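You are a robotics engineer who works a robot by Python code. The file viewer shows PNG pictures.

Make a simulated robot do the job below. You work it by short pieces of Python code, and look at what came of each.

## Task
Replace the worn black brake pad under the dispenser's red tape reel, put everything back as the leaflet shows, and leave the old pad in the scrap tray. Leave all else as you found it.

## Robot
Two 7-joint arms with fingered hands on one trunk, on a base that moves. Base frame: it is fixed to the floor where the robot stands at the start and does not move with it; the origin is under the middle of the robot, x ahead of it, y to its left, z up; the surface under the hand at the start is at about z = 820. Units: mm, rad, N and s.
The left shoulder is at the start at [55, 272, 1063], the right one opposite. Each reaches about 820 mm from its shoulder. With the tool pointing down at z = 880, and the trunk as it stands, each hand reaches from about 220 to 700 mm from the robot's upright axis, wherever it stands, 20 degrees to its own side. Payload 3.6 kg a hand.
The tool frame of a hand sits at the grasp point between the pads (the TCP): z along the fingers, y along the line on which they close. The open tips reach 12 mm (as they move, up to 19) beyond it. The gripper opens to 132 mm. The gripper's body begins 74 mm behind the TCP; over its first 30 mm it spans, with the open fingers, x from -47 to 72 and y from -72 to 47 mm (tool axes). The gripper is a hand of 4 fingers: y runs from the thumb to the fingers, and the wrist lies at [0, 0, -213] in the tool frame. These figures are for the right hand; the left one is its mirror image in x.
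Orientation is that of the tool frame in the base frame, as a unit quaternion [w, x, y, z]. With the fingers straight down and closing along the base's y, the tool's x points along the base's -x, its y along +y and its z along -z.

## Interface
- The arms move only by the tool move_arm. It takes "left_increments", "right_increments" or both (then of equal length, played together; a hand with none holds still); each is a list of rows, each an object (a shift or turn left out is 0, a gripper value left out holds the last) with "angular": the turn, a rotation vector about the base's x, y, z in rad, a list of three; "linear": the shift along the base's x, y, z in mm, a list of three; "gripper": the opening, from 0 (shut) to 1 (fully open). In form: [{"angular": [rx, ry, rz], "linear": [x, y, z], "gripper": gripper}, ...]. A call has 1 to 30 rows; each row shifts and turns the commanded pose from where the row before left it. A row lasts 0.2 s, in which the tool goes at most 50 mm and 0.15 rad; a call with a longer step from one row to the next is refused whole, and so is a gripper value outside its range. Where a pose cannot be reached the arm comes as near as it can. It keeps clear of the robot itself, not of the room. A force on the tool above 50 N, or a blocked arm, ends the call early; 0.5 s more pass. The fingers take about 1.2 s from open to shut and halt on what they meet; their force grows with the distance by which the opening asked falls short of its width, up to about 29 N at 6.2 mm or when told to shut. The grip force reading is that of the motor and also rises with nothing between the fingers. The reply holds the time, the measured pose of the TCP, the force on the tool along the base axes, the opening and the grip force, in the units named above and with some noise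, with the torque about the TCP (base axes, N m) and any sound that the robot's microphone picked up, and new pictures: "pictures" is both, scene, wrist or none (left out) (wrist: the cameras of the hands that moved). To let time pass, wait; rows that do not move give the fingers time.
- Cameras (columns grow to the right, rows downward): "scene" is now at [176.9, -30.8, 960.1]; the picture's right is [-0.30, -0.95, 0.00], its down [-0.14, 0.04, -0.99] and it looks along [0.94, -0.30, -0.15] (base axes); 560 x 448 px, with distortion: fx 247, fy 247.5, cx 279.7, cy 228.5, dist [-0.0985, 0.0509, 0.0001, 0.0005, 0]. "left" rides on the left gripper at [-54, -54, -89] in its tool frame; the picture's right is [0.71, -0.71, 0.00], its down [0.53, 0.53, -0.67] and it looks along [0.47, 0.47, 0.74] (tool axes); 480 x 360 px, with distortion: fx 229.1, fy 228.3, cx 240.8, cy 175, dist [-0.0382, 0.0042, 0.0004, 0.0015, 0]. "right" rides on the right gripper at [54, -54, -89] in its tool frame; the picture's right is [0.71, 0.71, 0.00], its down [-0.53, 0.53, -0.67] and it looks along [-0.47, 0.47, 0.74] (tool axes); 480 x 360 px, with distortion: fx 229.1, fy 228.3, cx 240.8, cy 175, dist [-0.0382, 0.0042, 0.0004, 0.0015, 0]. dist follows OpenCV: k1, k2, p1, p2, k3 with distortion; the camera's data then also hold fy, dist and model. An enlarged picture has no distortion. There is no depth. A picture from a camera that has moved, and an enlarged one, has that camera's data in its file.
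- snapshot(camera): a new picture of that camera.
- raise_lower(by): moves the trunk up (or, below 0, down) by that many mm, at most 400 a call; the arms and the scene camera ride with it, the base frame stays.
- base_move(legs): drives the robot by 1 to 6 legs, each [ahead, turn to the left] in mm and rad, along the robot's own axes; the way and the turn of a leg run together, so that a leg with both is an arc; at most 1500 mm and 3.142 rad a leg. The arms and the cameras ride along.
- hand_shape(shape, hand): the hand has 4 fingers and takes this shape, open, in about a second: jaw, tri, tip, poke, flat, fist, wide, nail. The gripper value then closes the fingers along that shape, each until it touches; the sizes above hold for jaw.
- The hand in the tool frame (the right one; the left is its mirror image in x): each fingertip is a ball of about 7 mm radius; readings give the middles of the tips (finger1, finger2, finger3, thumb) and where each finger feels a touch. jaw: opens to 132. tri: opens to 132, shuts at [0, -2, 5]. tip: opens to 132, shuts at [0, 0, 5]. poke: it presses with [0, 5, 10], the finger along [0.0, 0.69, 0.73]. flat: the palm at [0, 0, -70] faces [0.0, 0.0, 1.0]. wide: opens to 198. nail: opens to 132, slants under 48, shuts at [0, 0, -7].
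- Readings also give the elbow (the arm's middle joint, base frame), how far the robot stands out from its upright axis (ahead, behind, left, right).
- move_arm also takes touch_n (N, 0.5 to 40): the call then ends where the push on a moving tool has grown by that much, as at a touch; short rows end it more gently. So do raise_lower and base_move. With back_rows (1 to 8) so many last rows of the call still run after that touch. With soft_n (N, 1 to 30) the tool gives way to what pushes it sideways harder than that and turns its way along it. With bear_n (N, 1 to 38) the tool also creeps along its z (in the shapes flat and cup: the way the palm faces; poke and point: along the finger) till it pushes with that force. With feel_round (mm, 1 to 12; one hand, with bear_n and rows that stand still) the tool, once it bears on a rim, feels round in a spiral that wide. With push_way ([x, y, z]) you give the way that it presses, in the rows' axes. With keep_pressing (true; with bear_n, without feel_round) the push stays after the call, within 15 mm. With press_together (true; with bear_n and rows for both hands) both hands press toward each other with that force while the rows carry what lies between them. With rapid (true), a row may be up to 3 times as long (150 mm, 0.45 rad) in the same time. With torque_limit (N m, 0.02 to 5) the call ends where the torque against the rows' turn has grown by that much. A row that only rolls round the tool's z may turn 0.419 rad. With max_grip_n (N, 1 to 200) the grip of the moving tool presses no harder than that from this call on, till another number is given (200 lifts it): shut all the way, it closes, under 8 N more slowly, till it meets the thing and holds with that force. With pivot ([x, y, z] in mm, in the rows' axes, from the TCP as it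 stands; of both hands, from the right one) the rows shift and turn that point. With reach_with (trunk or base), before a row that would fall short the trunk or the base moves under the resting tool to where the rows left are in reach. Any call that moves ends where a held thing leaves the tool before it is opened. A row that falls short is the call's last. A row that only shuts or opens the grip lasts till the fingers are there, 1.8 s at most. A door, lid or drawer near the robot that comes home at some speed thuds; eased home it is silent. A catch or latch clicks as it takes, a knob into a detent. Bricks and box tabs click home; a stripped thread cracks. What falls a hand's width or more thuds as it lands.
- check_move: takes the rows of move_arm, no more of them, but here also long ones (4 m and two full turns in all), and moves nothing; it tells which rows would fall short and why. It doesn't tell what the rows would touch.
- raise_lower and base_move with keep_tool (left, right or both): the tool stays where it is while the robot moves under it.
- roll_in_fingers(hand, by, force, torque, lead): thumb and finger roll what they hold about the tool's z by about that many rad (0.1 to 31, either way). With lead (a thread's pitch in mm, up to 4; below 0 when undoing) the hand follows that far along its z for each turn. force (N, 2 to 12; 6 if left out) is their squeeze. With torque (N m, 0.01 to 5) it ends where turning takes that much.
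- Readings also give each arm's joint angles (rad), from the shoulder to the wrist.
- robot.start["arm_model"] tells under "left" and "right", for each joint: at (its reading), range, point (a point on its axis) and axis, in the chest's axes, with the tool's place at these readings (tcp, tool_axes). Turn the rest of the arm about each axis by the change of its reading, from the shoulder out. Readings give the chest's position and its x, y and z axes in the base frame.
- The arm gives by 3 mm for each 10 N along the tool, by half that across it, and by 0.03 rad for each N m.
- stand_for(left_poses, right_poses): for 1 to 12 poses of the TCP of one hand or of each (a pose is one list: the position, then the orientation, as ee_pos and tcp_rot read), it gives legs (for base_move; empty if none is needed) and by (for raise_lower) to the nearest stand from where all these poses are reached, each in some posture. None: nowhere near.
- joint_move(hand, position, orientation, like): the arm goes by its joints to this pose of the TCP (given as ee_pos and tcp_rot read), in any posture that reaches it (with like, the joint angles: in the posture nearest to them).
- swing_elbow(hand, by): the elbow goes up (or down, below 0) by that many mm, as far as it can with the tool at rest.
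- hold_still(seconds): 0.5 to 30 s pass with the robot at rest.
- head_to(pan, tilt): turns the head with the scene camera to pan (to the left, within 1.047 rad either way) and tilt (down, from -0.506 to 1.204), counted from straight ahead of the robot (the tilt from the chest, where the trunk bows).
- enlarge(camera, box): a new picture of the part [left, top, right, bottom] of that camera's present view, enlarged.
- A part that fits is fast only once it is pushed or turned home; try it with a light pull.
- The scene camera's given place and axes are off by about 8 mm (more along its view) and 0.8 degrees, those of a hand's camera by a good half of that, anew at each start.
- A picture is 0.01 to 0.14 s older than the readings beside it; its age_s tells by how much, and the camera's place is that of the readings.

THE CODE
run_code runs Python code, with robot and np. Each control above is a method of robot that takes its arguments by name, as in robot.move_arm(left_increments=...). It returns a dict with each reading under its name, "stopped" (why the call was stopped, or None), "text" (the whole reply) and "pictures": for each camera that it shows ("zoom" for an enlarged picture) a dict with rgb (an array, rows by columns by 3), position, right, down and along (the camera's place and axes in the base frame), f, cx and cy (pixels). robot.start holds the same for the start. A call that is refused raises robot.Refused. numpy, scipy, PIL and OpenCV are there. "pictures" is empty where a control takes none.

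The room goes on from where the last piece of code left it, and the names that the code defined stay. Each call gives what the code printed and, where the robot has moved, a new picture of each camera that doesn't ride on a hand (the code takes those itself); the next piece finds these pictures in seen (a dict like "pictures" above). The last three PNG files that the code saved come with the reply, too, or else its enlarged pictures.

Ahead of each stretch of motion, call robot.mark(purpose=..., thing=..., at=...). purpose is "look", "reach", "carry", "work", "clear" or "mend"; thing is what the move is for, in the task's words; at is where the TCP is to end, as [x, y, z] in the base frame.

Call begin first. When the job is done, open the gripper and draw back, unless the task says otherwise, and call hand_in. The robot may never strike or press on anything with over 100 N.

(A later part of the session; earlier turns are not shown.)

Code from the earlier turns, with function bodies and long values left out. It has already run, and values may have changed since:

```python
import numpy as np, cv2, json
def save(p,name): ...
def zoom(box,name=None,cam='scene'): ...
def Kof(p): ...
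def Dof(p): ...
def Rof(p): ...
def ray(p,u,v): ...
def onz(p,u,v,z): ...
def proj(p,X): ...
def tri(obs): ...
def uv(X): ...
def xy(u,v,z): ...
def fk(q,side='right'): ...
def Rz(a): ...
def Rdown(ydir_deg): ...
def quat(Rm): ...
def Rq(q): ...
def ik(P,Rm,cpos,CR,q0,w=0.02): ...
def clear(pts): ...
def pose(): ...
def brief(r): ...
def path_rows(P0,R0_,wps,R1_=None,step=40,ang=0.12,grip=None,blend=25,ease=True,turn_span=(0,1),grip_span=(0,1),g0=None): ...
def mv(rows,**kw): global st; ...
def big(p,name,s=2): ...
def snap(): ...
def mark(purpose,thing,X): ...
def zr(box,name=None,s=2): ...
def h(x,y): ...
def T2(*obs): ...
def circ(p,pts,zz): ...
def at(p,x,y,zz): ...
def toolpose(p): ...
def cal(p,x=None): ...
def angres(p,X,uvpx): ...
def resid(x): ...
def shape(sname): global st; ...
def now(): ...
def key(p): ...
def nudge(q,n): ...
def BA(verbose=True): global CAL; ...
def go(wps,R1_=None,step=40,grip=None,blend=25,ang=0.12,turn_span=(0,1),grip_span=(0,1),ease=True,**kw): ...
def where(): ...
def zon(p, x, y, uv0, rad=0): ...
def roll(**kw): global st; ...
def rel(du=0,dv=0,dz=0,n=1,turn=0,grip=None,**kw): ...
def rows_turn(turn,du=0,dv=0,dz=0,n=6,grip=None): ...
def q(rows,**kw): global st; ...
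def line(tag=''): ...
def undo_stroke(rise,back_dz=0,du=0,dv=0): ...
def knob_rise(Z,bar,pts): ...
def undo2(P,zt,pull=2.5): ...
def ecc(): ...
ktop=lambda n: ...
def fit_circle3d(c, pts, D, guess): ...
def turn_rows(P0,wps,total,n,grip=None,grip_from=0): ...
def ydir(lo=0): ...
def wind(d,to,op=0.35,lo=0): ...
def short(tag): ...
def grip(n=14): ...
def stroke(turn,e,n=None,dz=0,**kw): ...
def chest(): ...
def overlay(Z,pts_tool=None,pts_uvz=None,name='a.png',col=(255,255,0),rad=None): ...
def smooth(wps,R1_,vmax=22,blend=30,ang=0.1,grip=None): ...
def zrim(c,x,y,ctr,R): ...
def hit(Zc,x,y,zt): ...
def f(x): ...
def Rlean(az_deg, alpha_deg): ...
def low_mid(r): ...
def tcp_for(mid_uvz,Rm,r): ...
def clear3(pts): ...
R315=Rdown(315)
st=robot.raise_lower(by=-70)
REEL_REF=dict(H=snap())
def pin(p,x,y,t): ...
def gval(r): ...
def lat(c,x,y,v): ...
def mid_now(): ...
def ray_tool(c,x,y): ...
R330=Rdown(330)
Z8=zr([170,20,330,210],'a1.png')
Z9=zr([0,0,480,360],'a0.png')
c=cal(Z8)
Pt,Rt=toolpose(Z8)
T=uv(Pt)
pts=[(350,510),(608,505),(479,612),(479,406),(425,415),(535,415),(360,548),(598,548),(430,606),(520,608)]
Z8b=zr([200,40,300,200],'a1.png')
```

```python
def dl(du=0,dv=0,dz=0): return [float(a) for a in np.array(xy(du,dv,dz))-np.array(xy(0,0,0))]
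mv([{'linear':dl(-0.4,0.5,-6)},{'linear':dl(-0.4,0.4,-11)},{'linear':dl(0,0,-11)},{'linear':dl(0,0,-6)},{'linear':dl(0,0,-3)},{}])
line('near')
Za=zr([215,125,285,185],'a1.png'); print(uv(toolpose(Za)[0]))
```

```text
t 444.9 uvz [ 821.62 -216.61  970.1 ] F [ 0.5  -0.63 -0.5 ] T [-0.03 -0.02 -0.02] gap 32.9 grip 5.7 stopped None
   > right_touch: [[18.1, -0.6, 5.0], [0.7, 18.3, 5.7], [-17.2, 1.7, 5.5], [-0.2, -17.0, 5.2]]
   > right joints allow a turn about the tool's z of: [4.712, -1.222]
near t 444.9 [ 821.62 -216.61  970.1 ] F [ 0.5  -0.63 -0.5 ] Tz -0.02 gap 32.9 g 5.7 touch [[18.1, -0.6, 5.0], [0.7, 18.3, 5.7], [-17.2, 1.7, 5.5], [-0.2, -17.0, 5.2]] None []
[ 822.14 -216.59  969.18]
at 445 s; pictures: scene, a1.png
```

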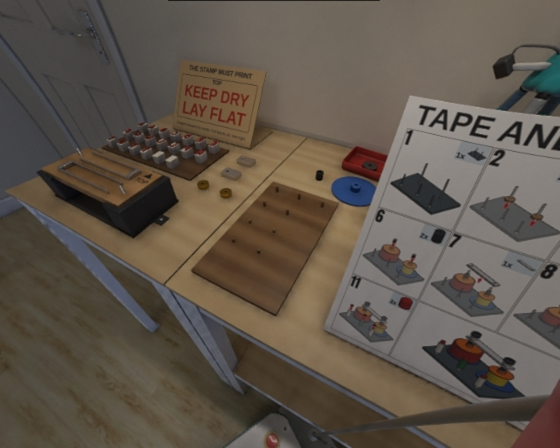

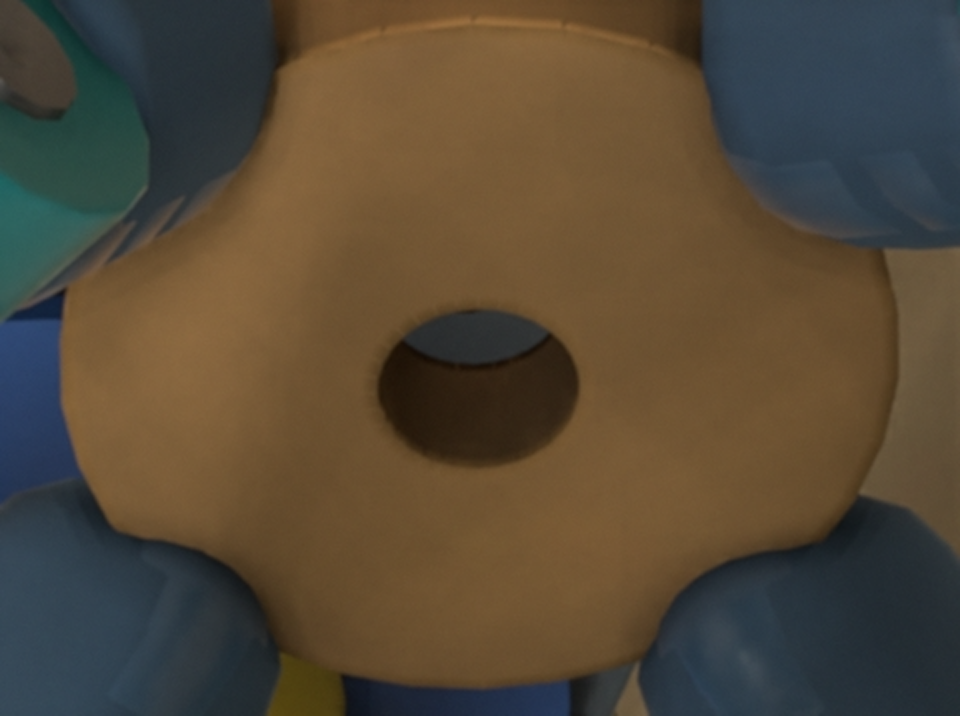

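```python
ca=cal(Za)
print('tip edge',at(ca,470,313,953.6),at(ca,470,313,952.6),at(ca,470,313,954.5))
print('hole',at(ca,478,388,969.18-2.1))
Zb=zr([190,30,310,190],'a1.png'); print(uv(toolpose(Zb)[0]))
```

```text
tip edge [ 823.91 -222.22  953.6 ] [ 824.14 -222.92  952.6 ] [ 823.71 -221.59  954.5 ]
hole [ 822.38 -216.66  967.08]
[ 822.14 -216.59  969.18]
at 445 s; pictures: a1.png
```

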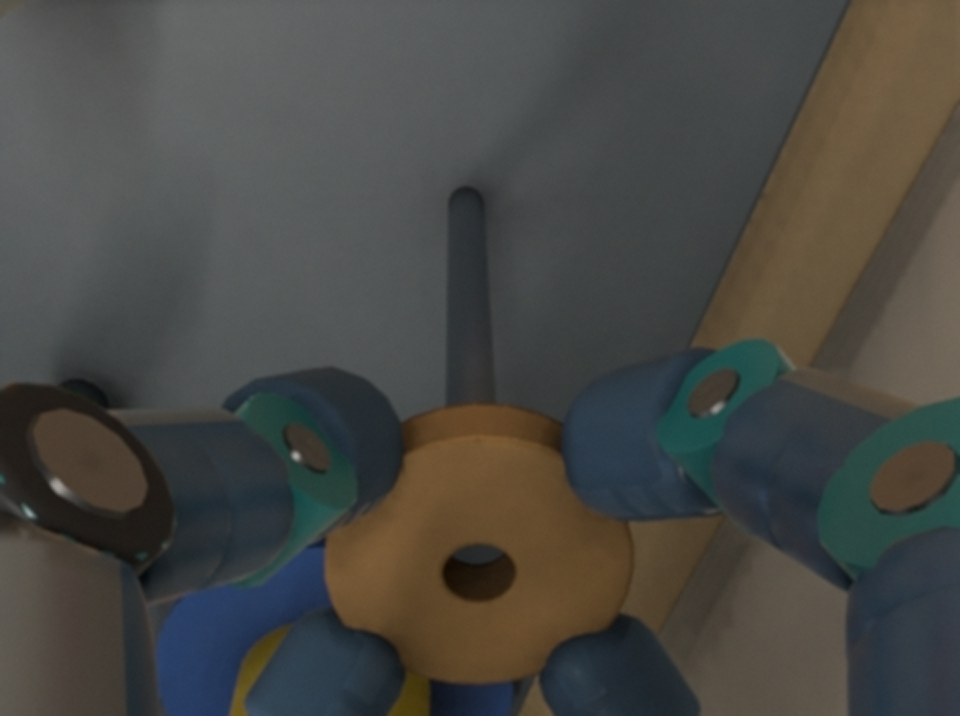

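```python
mv([{'linear':dl(0.4,-1.2,-1.5)},{'linear':dl(0.3,-1.0,-1.8)},{},{}])
line('near')
Za=zr([215,125,285,185],'a1.png'); print(uv(toolpose(Za)[0]))
```

```text
t 445.8 uvz [ 821.5  -218.45  966.5 ] F [0.03 1.12 0.5 ] T [ 0.03  0.02 -0.01] gap 32.9 grip 5.2 stopped None
   > left_mean force: [-0.17, 0.09, 0.35]
   > right_mean force: [0.12, 0.96, 1.12]
   > right_touch: [[17.9, -0.9, 5.1], [0.8, 18.1, 5.2], [-18.5, 1.7, 5.5], [-1.4, -17.6, 4.6]]
   > right joints allow a turn about the tool's z of: [4.712, -1.222]
near t 445.8 [ 821.5  -218.45  966.5 ] F [-0.03  0.97  1.12] Tz -0.01 gap 32.9 g 5.2 touch [[17.9, -0.9, 5.1], [0.8, 18.1, 5.2], [-18.5, 1.7, 5.5], [-1.4, -17.6, 4.6]] None []
[ 822.57 -218.48  965.21]
at 446 s; pictures: scene, a1.png
```

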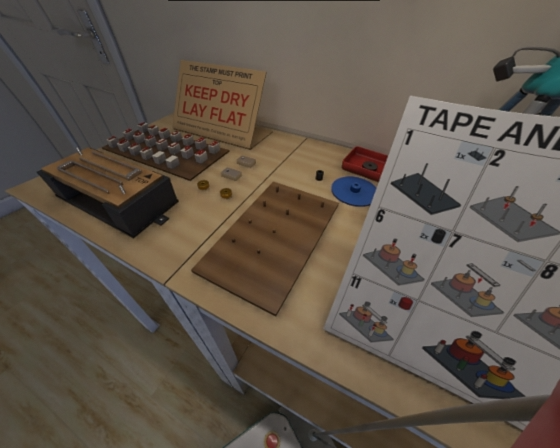

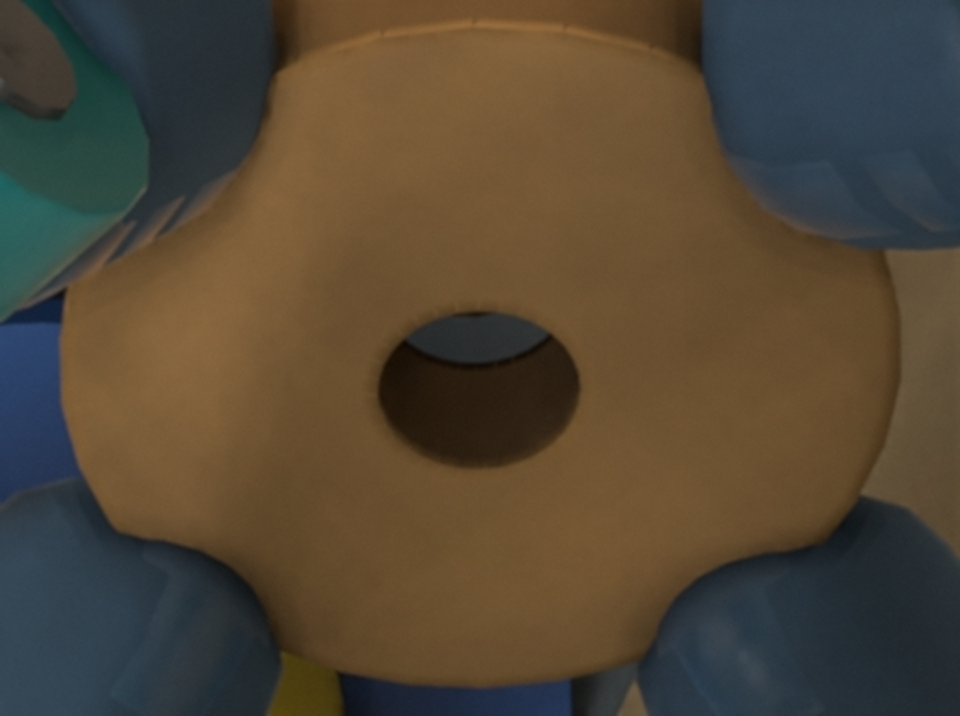

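```python
mv([{'linear':dl(-0.2,1.3,0)},{'linear':dl(0,0,-1)},{'linear':dl(0,0,-1.5)},{'linear':dl(0,0,-2)},{'linear':dl(0,0,-3)},{'linear':dl(0,0,-4)},{},{}],touch_n=3)
line('in')
Za=zr([215,125,285,185],'a1.png'); print(uv(toolpose(Za)[0]))
```

```text
t 447.6 uvz [ 822.48 -218.3   955.4 ] F [-0.98  0.46 -0.1 ] T [-0.02 -0.    0.01] gap 33.1 grip 4.9 stopped None
   > left_mean force: [-0.42, -0.26, -0.35]
   > right_mean force: [-0.43, 0.81, 0.76]
   > right_touch: [[17.5, -0.6, 3.8], [0.1, 17.5, 5.3], [-17.1, 1.3, 4.9], [-1.0, -16.6, 4.7]]
   > right joints allow a turn about the tool's z of: [4.712, -1.222]
in t 447.6 [ 822.48 -218.3   955.4 ] F [-0.55  0.74  0.76] Tz 0.01 gap 33.1 g 4.9 touch [[17.5, -0.6, 3.8], [0.1, 17.5, 5.3], [-17.1, 1.3, 4.9], [-1.0, -16.6, 4.7]] None []
[ 822.18 -218.82  954.68]
at 448 s; pictures: scene, a1.png
```

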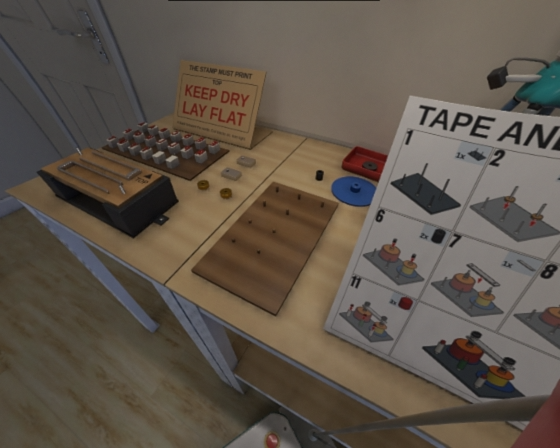

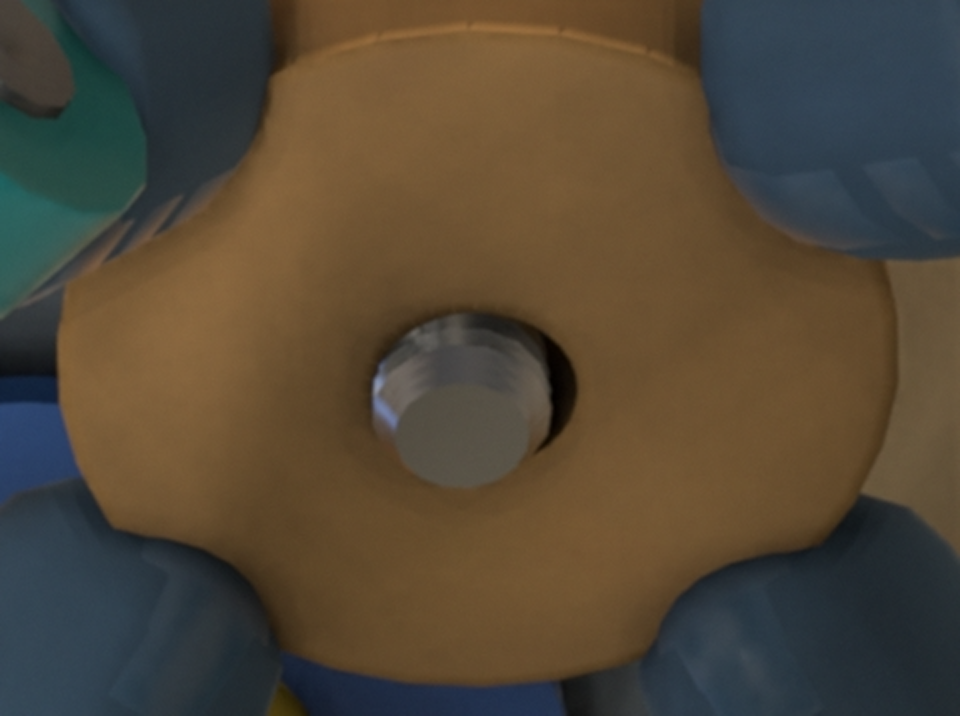

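```python
mv([{'linear':dl(-0.4,0.6,-4)}]+[{'linear':dl(0,0,-5)}]*12+[{'linear':dl(0,0,-2)}],touch_n=4)
line('down')
Za=zr([170,90,330,210],'a0.png'); print(uv(toolpose(Za)[0]))
if st['stopped'] is None:
    mark('clear','new brake pad',[822,-218,985])
    mv([{'gripper':gval(33)},{},{}],max_grip_n=10)
    line('open')
    Zb=zr([170,40,330,210],'a1.png')
```

```text
t 450.7 uvz [ 822.49 -216.99  887.2 ] F [-1.22  0.02  0.5 ] T [-0.03  0.02 -0.02] gap 33.0 grip 4.9 stopped None
   > right_touch: [[18.4, -1.4, 4.3], [1.0, 18.1, 4.9], [-18.0, 0.5, 5.2], [-0.6, -17.3, 4.9]]
   > right joints allow a turn about the tool's z of: [4.712, -1.222]
down t 450.7 [ 822.49 -216.99  887.2 ] F [-1.22  0.02  0.5 ] Tz -0.02 gap 33.0 g 4.9 touch [[18.4, -1.4, 4.3], [1.0, 18.1, 4.9], [-18.0, 0.5, 5.2], [-0.6, -17.3, 4.9]] None []
[ 822.57 -218.11  888.24]
t 452.3 uvz [ 822.72 -216.55  887.1 ] F [-0.39  0.55 -0.6 ] T [0.   0.04 0.  ] gap 51.3 grip 0.0 stopped None
   > left_mean force: [-0.04, -0.1, 0.06]
   > right_mean force: [-0.25, -0.24, 0.13]
   > right joints allow a turn about the tool's z of: [4.712, -1.222]
open t 452.3 [ 822.72 -216.55  887.1 ] F [-0.21 -0.28  0.13] Tz 0.0 gap 51.3 g 0.0 touch None None []
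at 452 s; pictures: scene, a0.png, a1.png
```

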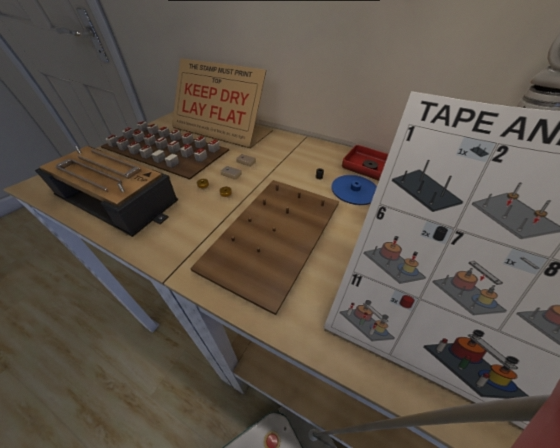

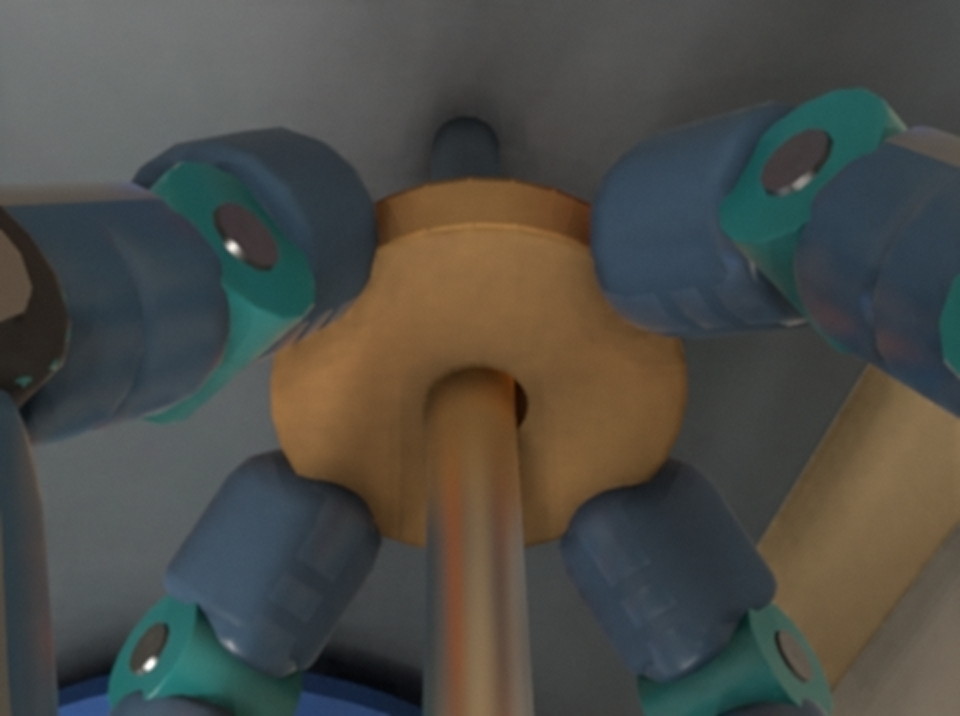

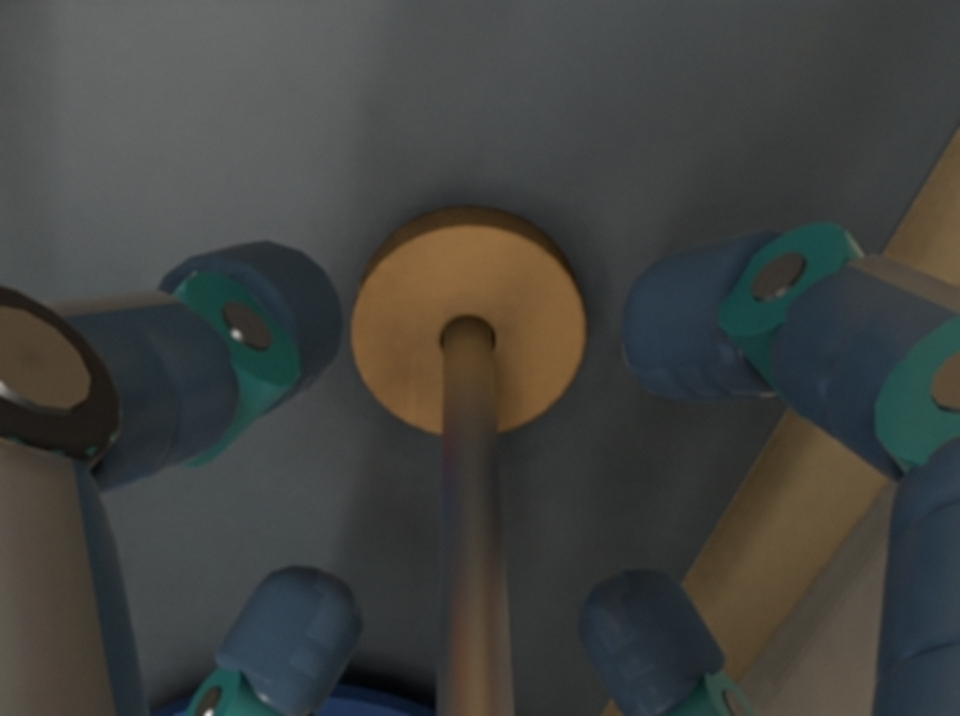

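```python
cb=cal(Zb)
pts=[(352,325),(586,325),(469,224),(383,256),(555,256),(385,402),(553,402),(430,430),(510,430)]
for zz in (843,844,845,846): print(zz,circ(cb,pts,zz))
mark('reach','blue disc',[728,25,837])
go([[822.5,-217.5,985],[790,-130,975],[728,25,905],[728,25,872]],R330,step=40,grip=gval(30),blend=18,grip_span=(0.5,1))
line('hover disc')
Zc=zr([140,30,360,210],'a1.png'); print(uv(toolpose(Zc)[0]))
```

```text
843 (array([ 822.45, -218.49]), np.float64(38.0), 0.18)
844 (array([ 822.29, -217.97]), np.float64(37.7), 0.18)
845 (array([ 822.12, -217.45]), np.float64(37.5), 0.18)
846 (array([ 821.96, -216.94]), np.float64(37.2), 0.18)
t 455.0 uvz [727.06  23.85 872.1 ] F [ 0.14 -0.89 -0.5 ] T [-0.01 -0.    0.  ] gap 46.2 grip 0.0 stopped None
   > right joints allow a turn about the tool's z of: [4.014, -1.92]
hover disc t 455.0 [727.06  23.85 872.1 ] F [ 0.14 -0.89 -0.5 ] Tz 0.0 gap 46.2 g 0.0 touch None None []
[726.29  22.32 871.53]
at 455 s; pictures: scene, a1.png
```

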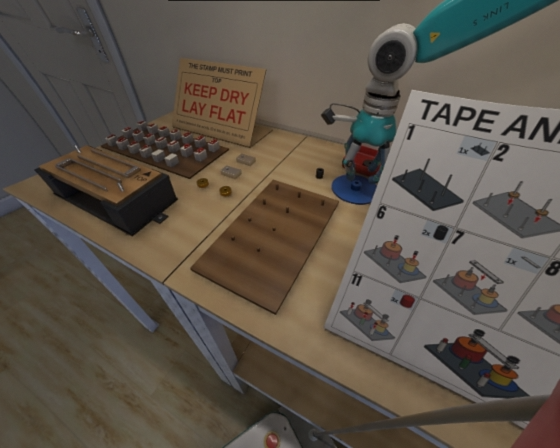

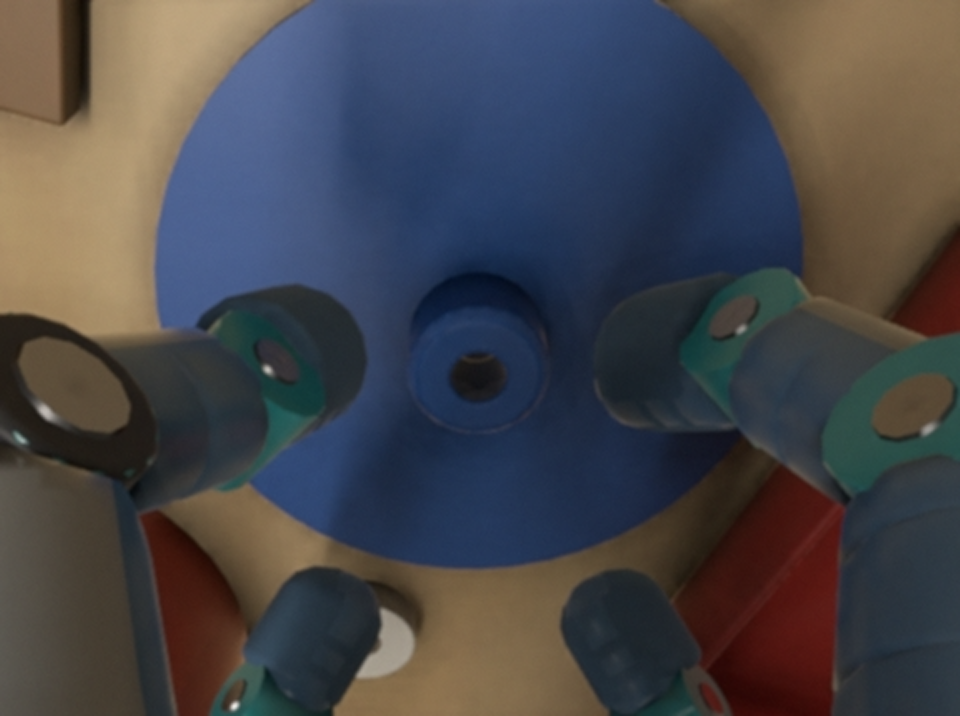

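```python
c=cal(Zc)
pts=[(155,260),(803,250),(480,568),(310,2),(662,2),(330,540),(640,525),(200,110),(752,85)]
for zz in (823,824,825): print(zz,circ(c,pts,zz))
for zz in (837,838,839): print(zz,at(c,479,377,zz),circ(c,[(449,377),(509,377),(479,351),(479,403)],zz))
```

```text
823 (array([726.53,  24.77]), np.float64(109.6), 0.2)
824 (array([726.36,  25.25]), np.float64(108.8), 0.2)
825 (array([726.19,  25.74]), np.float64(108.0), 0.2)
837 [726.65  24.51 837.  ] (array([726.68,  24.41]), np.float64(9.6), 0.07)
838 [726.46  25.05 838.  ] (array([726.49,  24.95]), np.float64(9.5), 0.06)
839 [726.28  25.59 839.  ] (array([726.3 ,  25.49]), np.float64(9.5), 0.06)
at 455 s; pictures: none, as the robot has not moved
```

```python
mv([{'linear':dl(0,0.8,-6),'gripper':gval(26)},{'linear':dl(0,0.8,-11)},{'linear':dl(0,0.4,-9)},{'linear':dl(0,0,-5)},{'linear':dl(0,0,-2.5)},{'gripper':0.0},{},{}],max_grip_n=7)
line('grip hub'); print(st['right_fingertips'])
Zd=zr([170,90,330,210],'a1.png'); print(uv(toolpose(Zd)[0]))
```

```text
t 457.7 uvz [726.71  26.12 837.5 ] F [0.  0.  0.4] T [-0.01  0.01  0.  ] gap 18.2 grip 6.8 stopped None
   > left_mean force: [0.1, 0.36, 0.12]
   > right_mean force: [-0.24, 0.21, 0.46]
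   > right_touch: [[10.2, 1.4, 4.7], [-1.6, 12.8, 4.6], [-12.3, -0.4, 4.4], [0.4, -9.7, 5.2]]
   > right joints allow a turn about the tool's z of: [4.189, -1.92]
grip hub t 457.7 [726.71  26.12 837.5 ] F [-0.27  0.17  0.46] Tz 0.0 gap 18.2 g 6.8 touch [[10.2, 1.4, 4.7], [-1.6, 12.8, 4.6], [-12.3, -0.4, 4.4], [0.4, -9.7, 5.2]] None []
[[14.9, 0.1, 5.0], [0.1, 17.4, 5.4], [-15.3, -0.1, 4.5], [-0.4, -13.9, 5.3]]
[727.24  26.17 837.  ]
at 458 s; pictures: scene, a1.png
```

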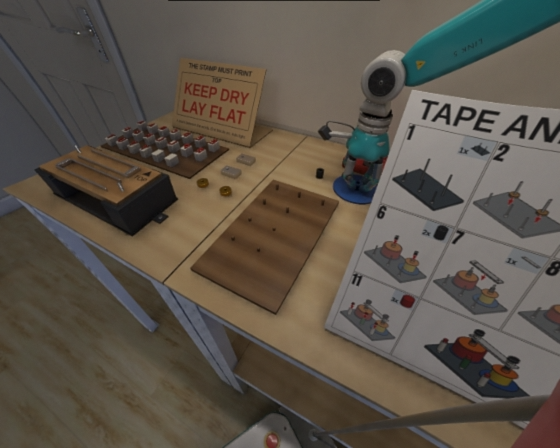

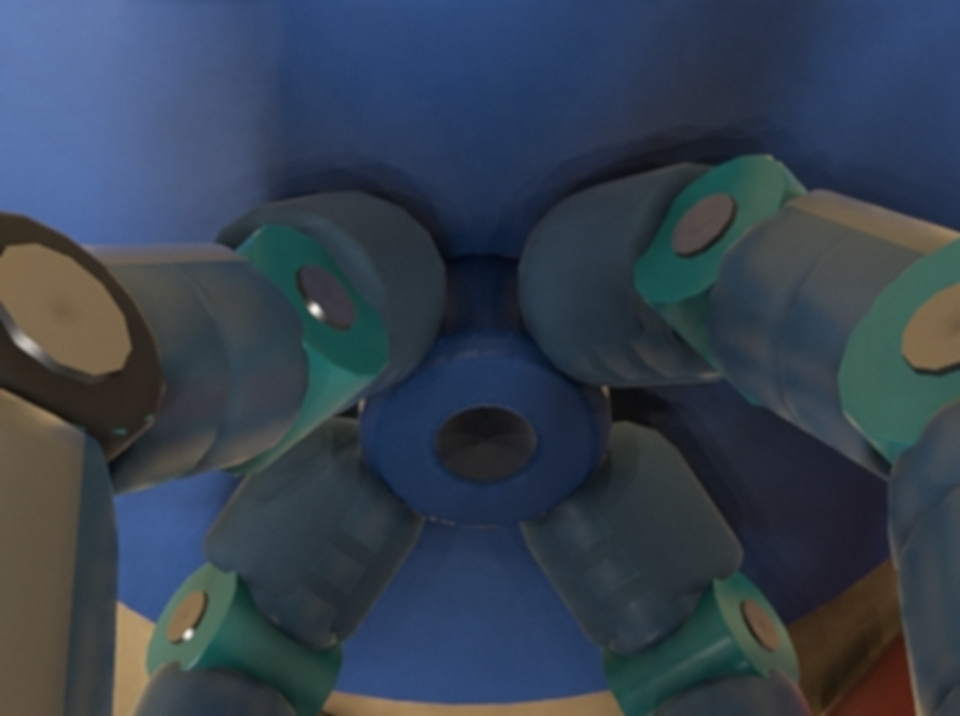

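```python
mark('carry','blue disc',[820.8,-216.7,889])
go([[727,26,880],[750,-30,975],[795,-140,992],[820.8,-216.7,988],[820.8,-216.7,980]],R330,step=32,blend=30)
mv([{}])
line('over post'); print(st['right_fingertips'])
Ze=zr([0,0,480,360],'a0.png'); print(uv(toolpose(Ze)[0]))
```

```text
t 460.7 uvz [ 820.5 -217.9  982.7] F [-0.79  1.19 -1.1 ] T [-0.01 -0.    0.  ] gap 17.9 grip 7.2 stopped None
   > right_touch: [[11.0, 0.9, 4.8], [-0.8, 12.7, 5.0], [-11.3, -0.9, 5.4], [0.5, -10.0, 5.4]]
   > right joints allow a turn about the tool's z of: [4.712, -1.222]
t 461.0 uvz [ 820.22 -218.04  982.9 ] F [-0.19  0.58 -0.2 ] T [-0.01 -0.01  0.02] gap 17.9 grip 6.3 stopped None
   > left_mean force: [0.16, 0.19, 0.37]
   > right_mean force: [-0.21, -0.39, 0.08]
   > right_touch: [[10.7, 1.4, 4.6], [-1.0, 13.0, 4.7], [-11.8, -0.2, 5.3], [1.3, -9.8, 5.2]]
   > right joints allow a turn about the tool's z of: [4.712, -1.222]
over post t 461.0 [ 820.22 -218.04  982.9 ] F [-0.15 -0.42  0.08] Tz 0.02 gap 17.9 g 6.3 touch [[10.7, 1.4, 4.6], [-1.0, 13.0, 4.7], [-11.8, -0.2, 5.3], [1.3, -9.8, 5.2]] None []
[[14.9, 0.1, 5.0], [0.1, 17.4, 5.4], [-15.3, -0.1, 4.5], [-0.4, -13.9, 5.3]]
[ 820.19 -216.45  982.61]
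at 461 s; pictures: scene, a0.png
```

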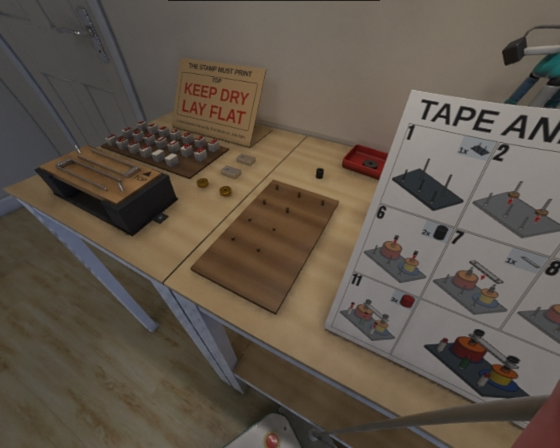

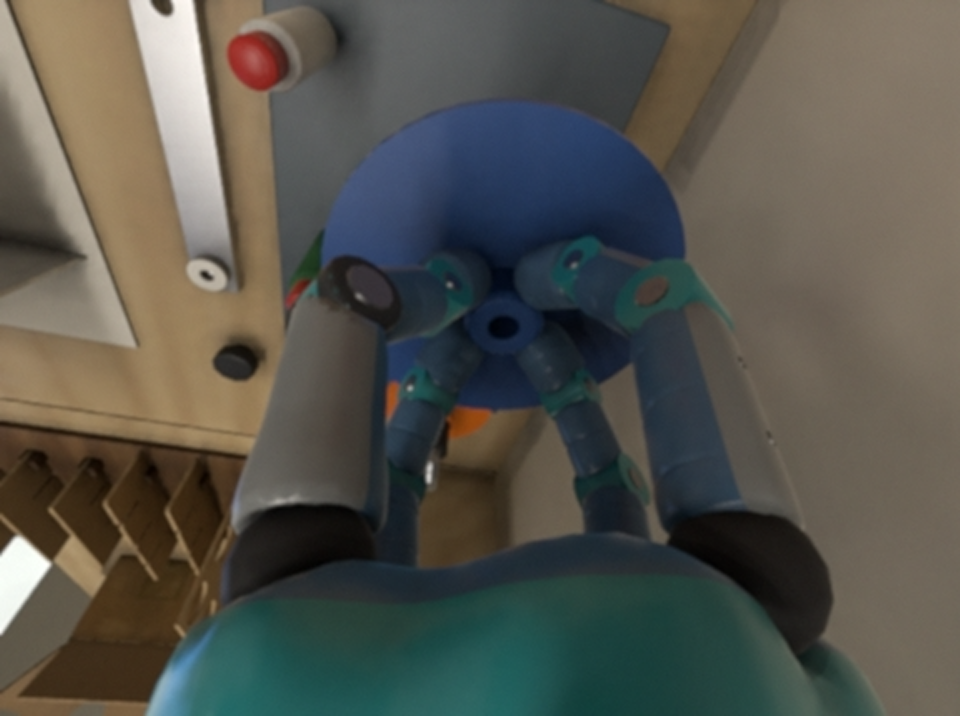

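```python
import cv2
def redcap(Z,box):
    a=Z['rgb'].astype(float); x0,y0,x1,y1=[int(v/2) for v in box]
    s=a[y0:y1,x0:x1]; m=(s[...,0]-s[...,1])/(s[...,0]+20)
    w=np.clip((m-0.25)/0.25,0,1)
    ys,xs=np.mgrid[y0:y1,x0:x1]
    return ((xs*w).sum()/w.sum()*2+0.5,(ys*w).sum()/w.sum()*2+0.5)
p9=redcap(Z9,(240,4,312,78)); pe=redcap(Ze,(218,22,296,100))
print(p9,pe)
c9=cal(Z9); ce=cal(Ze)
A9=at(c9,*p9,902); Ae=at(ce,*pe,902); print(A9,Ae,Ae-A9)
print('washer',at(c9,220,251,835),at(ce,207,274,835))
print('corner',at(c9,655,13,835.5),at(ce,669,27,835.5))
print('post in Z9',at(c9,498,231,956),at(c9,495,132,835.5))
Tz=uv(toolpose(Ze)[0])
print('hub top',at(ce,503,326,Tz[2]+1.3))
print('disc',circ(ce,[(322,262),(685,250),(505,100),(400,130),(610,125),(345,185),(665,185),(520,408),(600,378)],Tz[2]-13))
print('pad on post (Zb)',circ(cb,[(352,325),(586,325),(469,224),(383,256),(555,256),(385,402),(553,402),(430,430),(510,430)],843.5))
```

```text
(np.float64(274.9027168359765), np.float64(40.21211311564229)) (np.float64(255.57645293576329), np.float64(60.56442448482497))
[ 727.91 -191.45  902.  ] [ 726.44 -190.63  902.  ] [-1.47  0.83  0.  ]
washer [ 659.1  -341.92  835.  ] [ 658.33 -342.27  835.  ]
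corner [ 882.74 -145.88  835.5 ] [ 882.25 -144.94  835.5 ]
post in Z9 [ 822.62 -217.79  956.  ] [ 822.58 -217.68  835.5 ]
hub top [ 820.9  -217.35  983.91]
disc (array([ 820.73, -217.16]), np.float64(106.2), 0.61)
pad on post (Zb) (array([ 822.37, -218.23]), np.float64(37.9), 0.18)
at 461 s; pictures: none, as the robot has not moved
```

```python
mv([{'linear':dl(0.3,0.3,-4)},{'linear':dl(0,0,-3)}]+[{'linear':dl(0,0,-1.5)}]*4+[{'linear':dl(0,0,-3)}]*6+[{},{}],touch_n=2.5)
line('feed')
Zf=zr([170,90,330,210],'a1.png'); print(uv(toolpose(Zf)[0]))
```

```text
t 464.0 uvz [ 819.73 -215.49  949.3 ] F [-0.48 -1.49 -0.5 ] T [-0.    0.01 -0.01] gap 17.5 grip 6.5 stopped None
   > left_mean force: [-0.42, 0.32, 0.21]
   > right_mean force: [-0.12, -1.21, -0.48]
   > right_touch: [[10.3, 0.7, 4.5], [-1.9, 12.2, 5.3], [-11.6, -1.2, 4.6], [1.4, -10.1, 6.1]]
   > right joints allow a turn about the tool's z of: [4.712, -1.222]
feed t 464.0 [ 819.73 -215.49  949.3 ] F [ 0.06 -1.21 -0.48] Tz -0.01 gap 17.5 g 6.5 touch [[10.3, 0.7, 4.5], [-1.9, 12.2, 5.3], [-11.6, -1.2, 4.6], [1.4, -10.1, 6.1]] None []
[ 821.79 -215.8   949.57]
at 464 s; pictures: scene, a1.png
```

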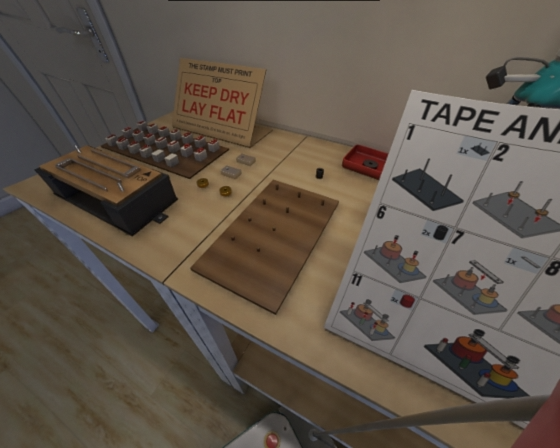

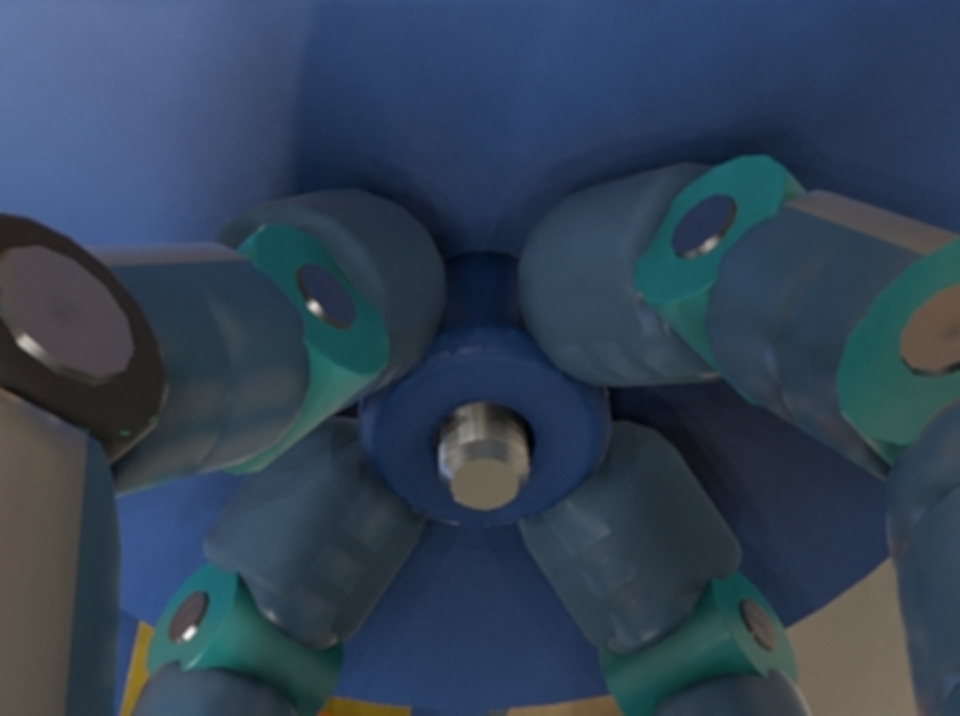

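```python
mv([{'linear':dl(0,-1.0,-4)}]+[{'linear':dl(0,0,-5)}]*11+[{'linear':dl(0,0,-2.5)}],touch_n=4)
line('down')
if st['stopped'] is None:
    mark('clear','blue disc',[821,-217,985])
    mv([{'gripper':gval(28)},{},{}],max_grip_n=10)
    line('open')
    Zg=zr([110,0,390,210],'a1.png'); print(uv(toolpose(Zg)[0]))
```

```text
t 466.9 uvz [ 820.45 -217.6   889.1 ] F [0.4  0.06 0.  ] T [-0.01 -0.02 -0.04] gap 17.4 grip 7.3 stopped None
   > right_touch: [[11.3, 2.0, 4.5], [-1.2, 11.9, 5.3], [-10.9, -1.1, 5.0], [1.4, -11.0, 5.6]]
   > right joints allow a turn about the tool's z of: [4.712, -1.222]
down t 466.9 [ 820.45 -217.6   889.1 ] F [0.4  0.06 0.  ] Tz -0.04 gap 17.4 g 7.3 touch [[11.3, 2.0, 4.5], [-1.2, 11.9, 5.3], [-10.9, -1.1, 5.0], [1.4, -11.0, 5.6]] None []
t 468.7 uvz [ 820.63 -216.76  888.5 ] F [-0.38 -0.16  0.3 ] T [0.02 0.03 0.04] gap 40.7 grip 0.1 stopped None
   > left_mean force: [0.08, 0.07, 0.09]
   > right_mean force: [0.07, 0.04, -0.01]
   > right joints allow a turn about the tool's z of: [4.712, -1.222]
open t 468.7 [ 820.63 -216.76  888.5 ] F [ 0.06  0.05 -0.01] Tz 0.04 gap 40.7 g 0.1 touch None None []
[ 820.61 -216.82  888.53]
at 469 s; pictures: scene, a1.png
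```

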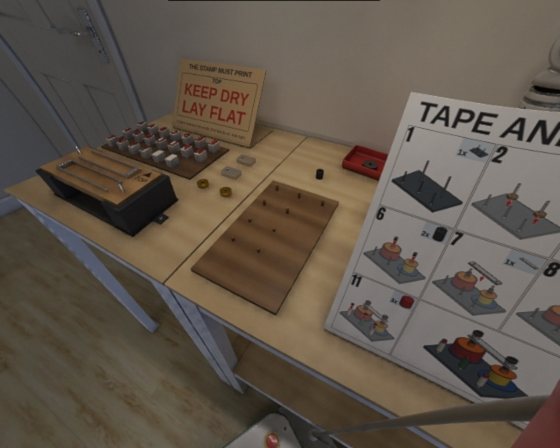

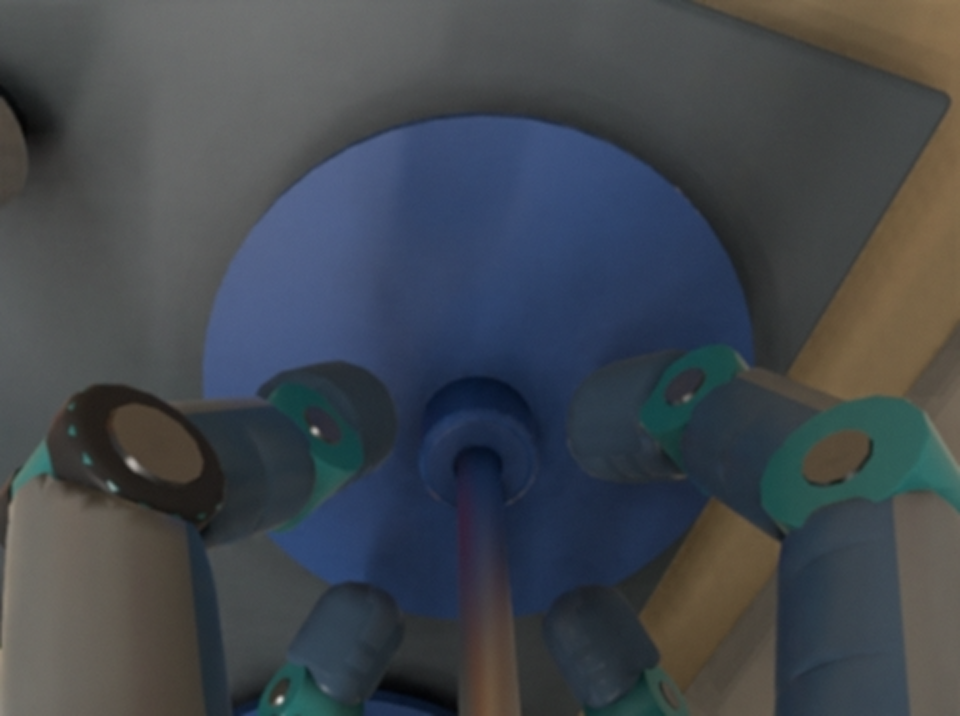

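```python
c=cal(Zg)
pts=[(203,375),(752,350),(480,116),(300,180),(660,172),(230,262),(730,255),(420,616),(540,613),(690,527),(280,542)]
for zz in (846,847.6,849): print(zz,circ(c,pts,zz))
print(type(REEL_REF), REEL_REF.keys() if hasattr(REEL_REF,'keys') else len(REEL_REF))
mark('reach','red tape reel',[650.2,-71.3,865])
go([[820.6,-217,985],[770,-165,980],[665,-82,945],[650.2,-71.3,915]],R315,step=40,grip=0.87,blend=20,grip_span=(0.3,0.9),turn_span=(0.2,0.9))
line('hover reel'); print(st['right_elbow'])
Zh=zr([0,0,480,360],'a1.png'); print(uv(toolpose(Zh)[0]))
```

```text
846 (array([ 822.21, -218.87]), np.float64(108.8), 0.33)
847.6 (array([ 821.91, -218.01]), np.float64(107.5), 0.32)
849 (array([ 821.65, -217.26]), np.float64(106.4), 0.32)
<class 'dict'> dict_keys(['H', 'hub', 'roller', 'right'])
t 471.2 uvz [652.19 -71.98 913.7 ] F [ 1.    0.05 -1.4 ] T [-0.03  0.02  0.03] gap 114.4 grip 0.0 stopped None
   > right joints allow a turn about the tool's z of: [3.491, -2.618]
hover reel t 471.2 [652.19 -71.98 913.7 ] F [ 1.    0.05 -1.4 ] Tz 0.03 gap 114.4 g 0.0 touch None None []
[642.3, -411.1, 1288.7]
[653.94 -72.66 914.33]
at 471 s; pictures: scene, a1.png
```

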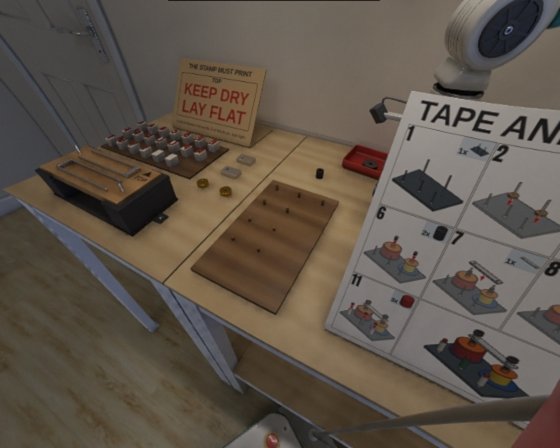

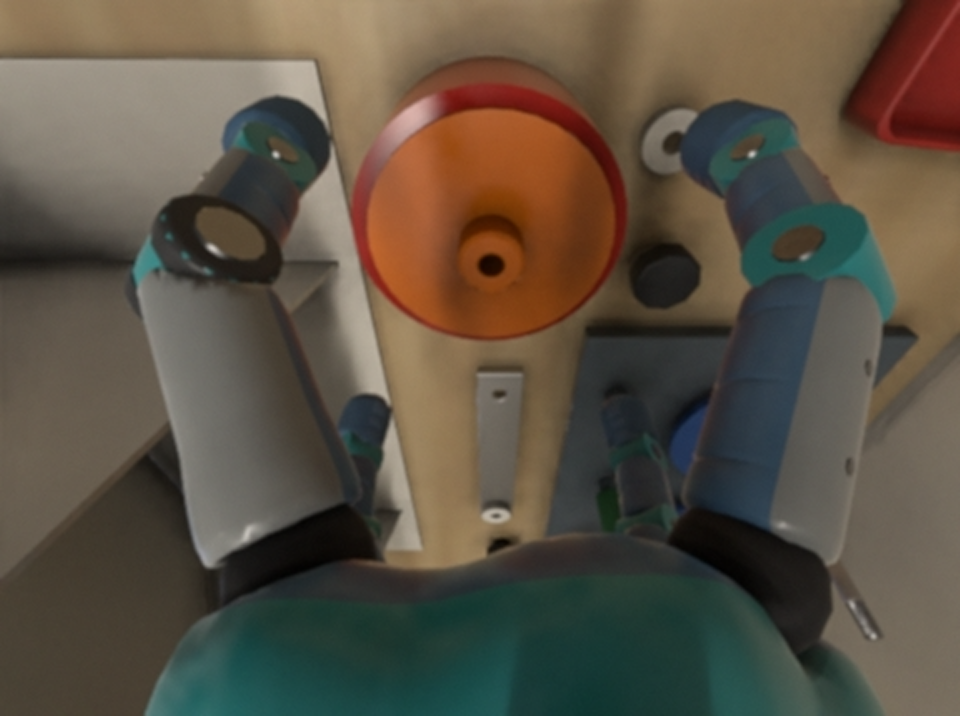

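```python
Zi=zr([150,20,340,180],'a1.png'); print(REEL_REF['H'] if not isinstance(REEL_REF['H'],dict) else REEL_REF['H'].keys()); 
for k,v in REEL_REF.items():
    print(k,type(v), uv(toolpose(v)[0]) if isinstance(v,dict) and 'rgb' in v else v)
```

```text
dict_keys(['position', 'right', 'down', 'along', 'f', 'cx', 'cy', 'fy', 'dist', 'model', 'age_s', 'rgb'])
H <class 'dict'> [ 821.64 -218.12  947.55]
hub <class 'dict'> [ 821.64 -218.12  947.55]
roller <class 'dict'> [ 821.64 -218.12  947.55]
right <class 'dict'> [ 821.64 -218.12  947.55]
at 471 s; pictures: a1.png
```

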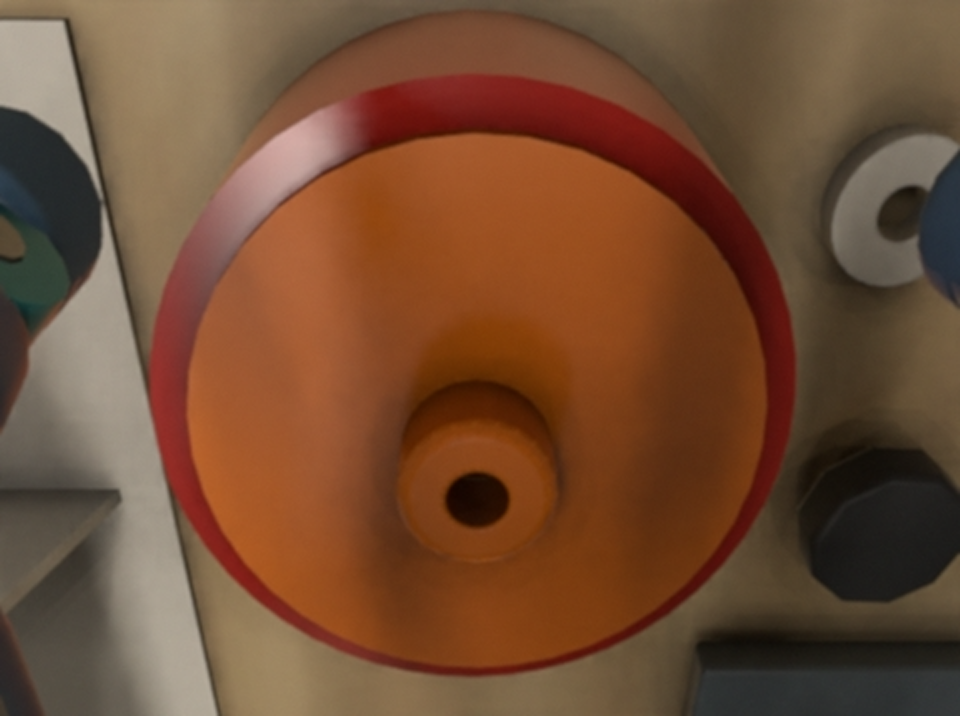

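```python
c=cal(Zi)
reel=[(150,370),(796,365),(480,74),(478,676),(225,180),(735,188),(215,560),(735,555),(340,655),(620,648),(350,97),(620,101)]
cap=[(187,400),(767,395),(480,133),(478,666),(260,217),(700,218),(245,565),(708,560),(350,648),(610,645),(360,155),(600,155)]
for zz in (866,868,870): print('reel',zz,circ(c,reel,zz))
for zz in (870,871.5,873): print('cap',zz,circ(c,cap,zz))
for zz in (883,885,887): print('hub',zz,at(c,477,500,zz))
print('reel foot',at(c,478,10,820))
print('washer',circ(c,[(829,215),(890,286),(850,160),(900,134),(850,270)],827),'knob',at(c,885,535,839.5))
big(REEL_REF['H'],'a0.png'); big(REEL_REF['hub'],'a1.png'); big(REEL_REF['roller'],'a2.png')
```

```text
reel 866 (array([651.17, -73.06]), np.float64(99.7), 0.35)
reel 868 (array([651.14, -72.01]), np.float64(98.3), 0.35)
reel 870 (array([651.11, -70.97]), np.float64(96.9), 0.34)
cap 870 (array([651.58, -73.08]), np.float64(88.4), 0.56)
cap 871.5 (array([651.55, -72.27]), np.float64(87.4), 0.55)
cap 873 (array([651.53, -71.47]), np.float64(86.5), 0.55)
hub 883 [651.49 -73.7  883.  ]
hub 885 [651.45 -72.51 885.  ]
hub 887 [651.41 -71.32 887.  ]
reel foot [651.7 -22.9 820. ]
washer (array([724.6, -50. ]), np.float64(25.1), 0.54) knob [ 734.11 -107.42  839.5 ]
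at 471 s; pictures: a0.png, a1.png, a2.png
```

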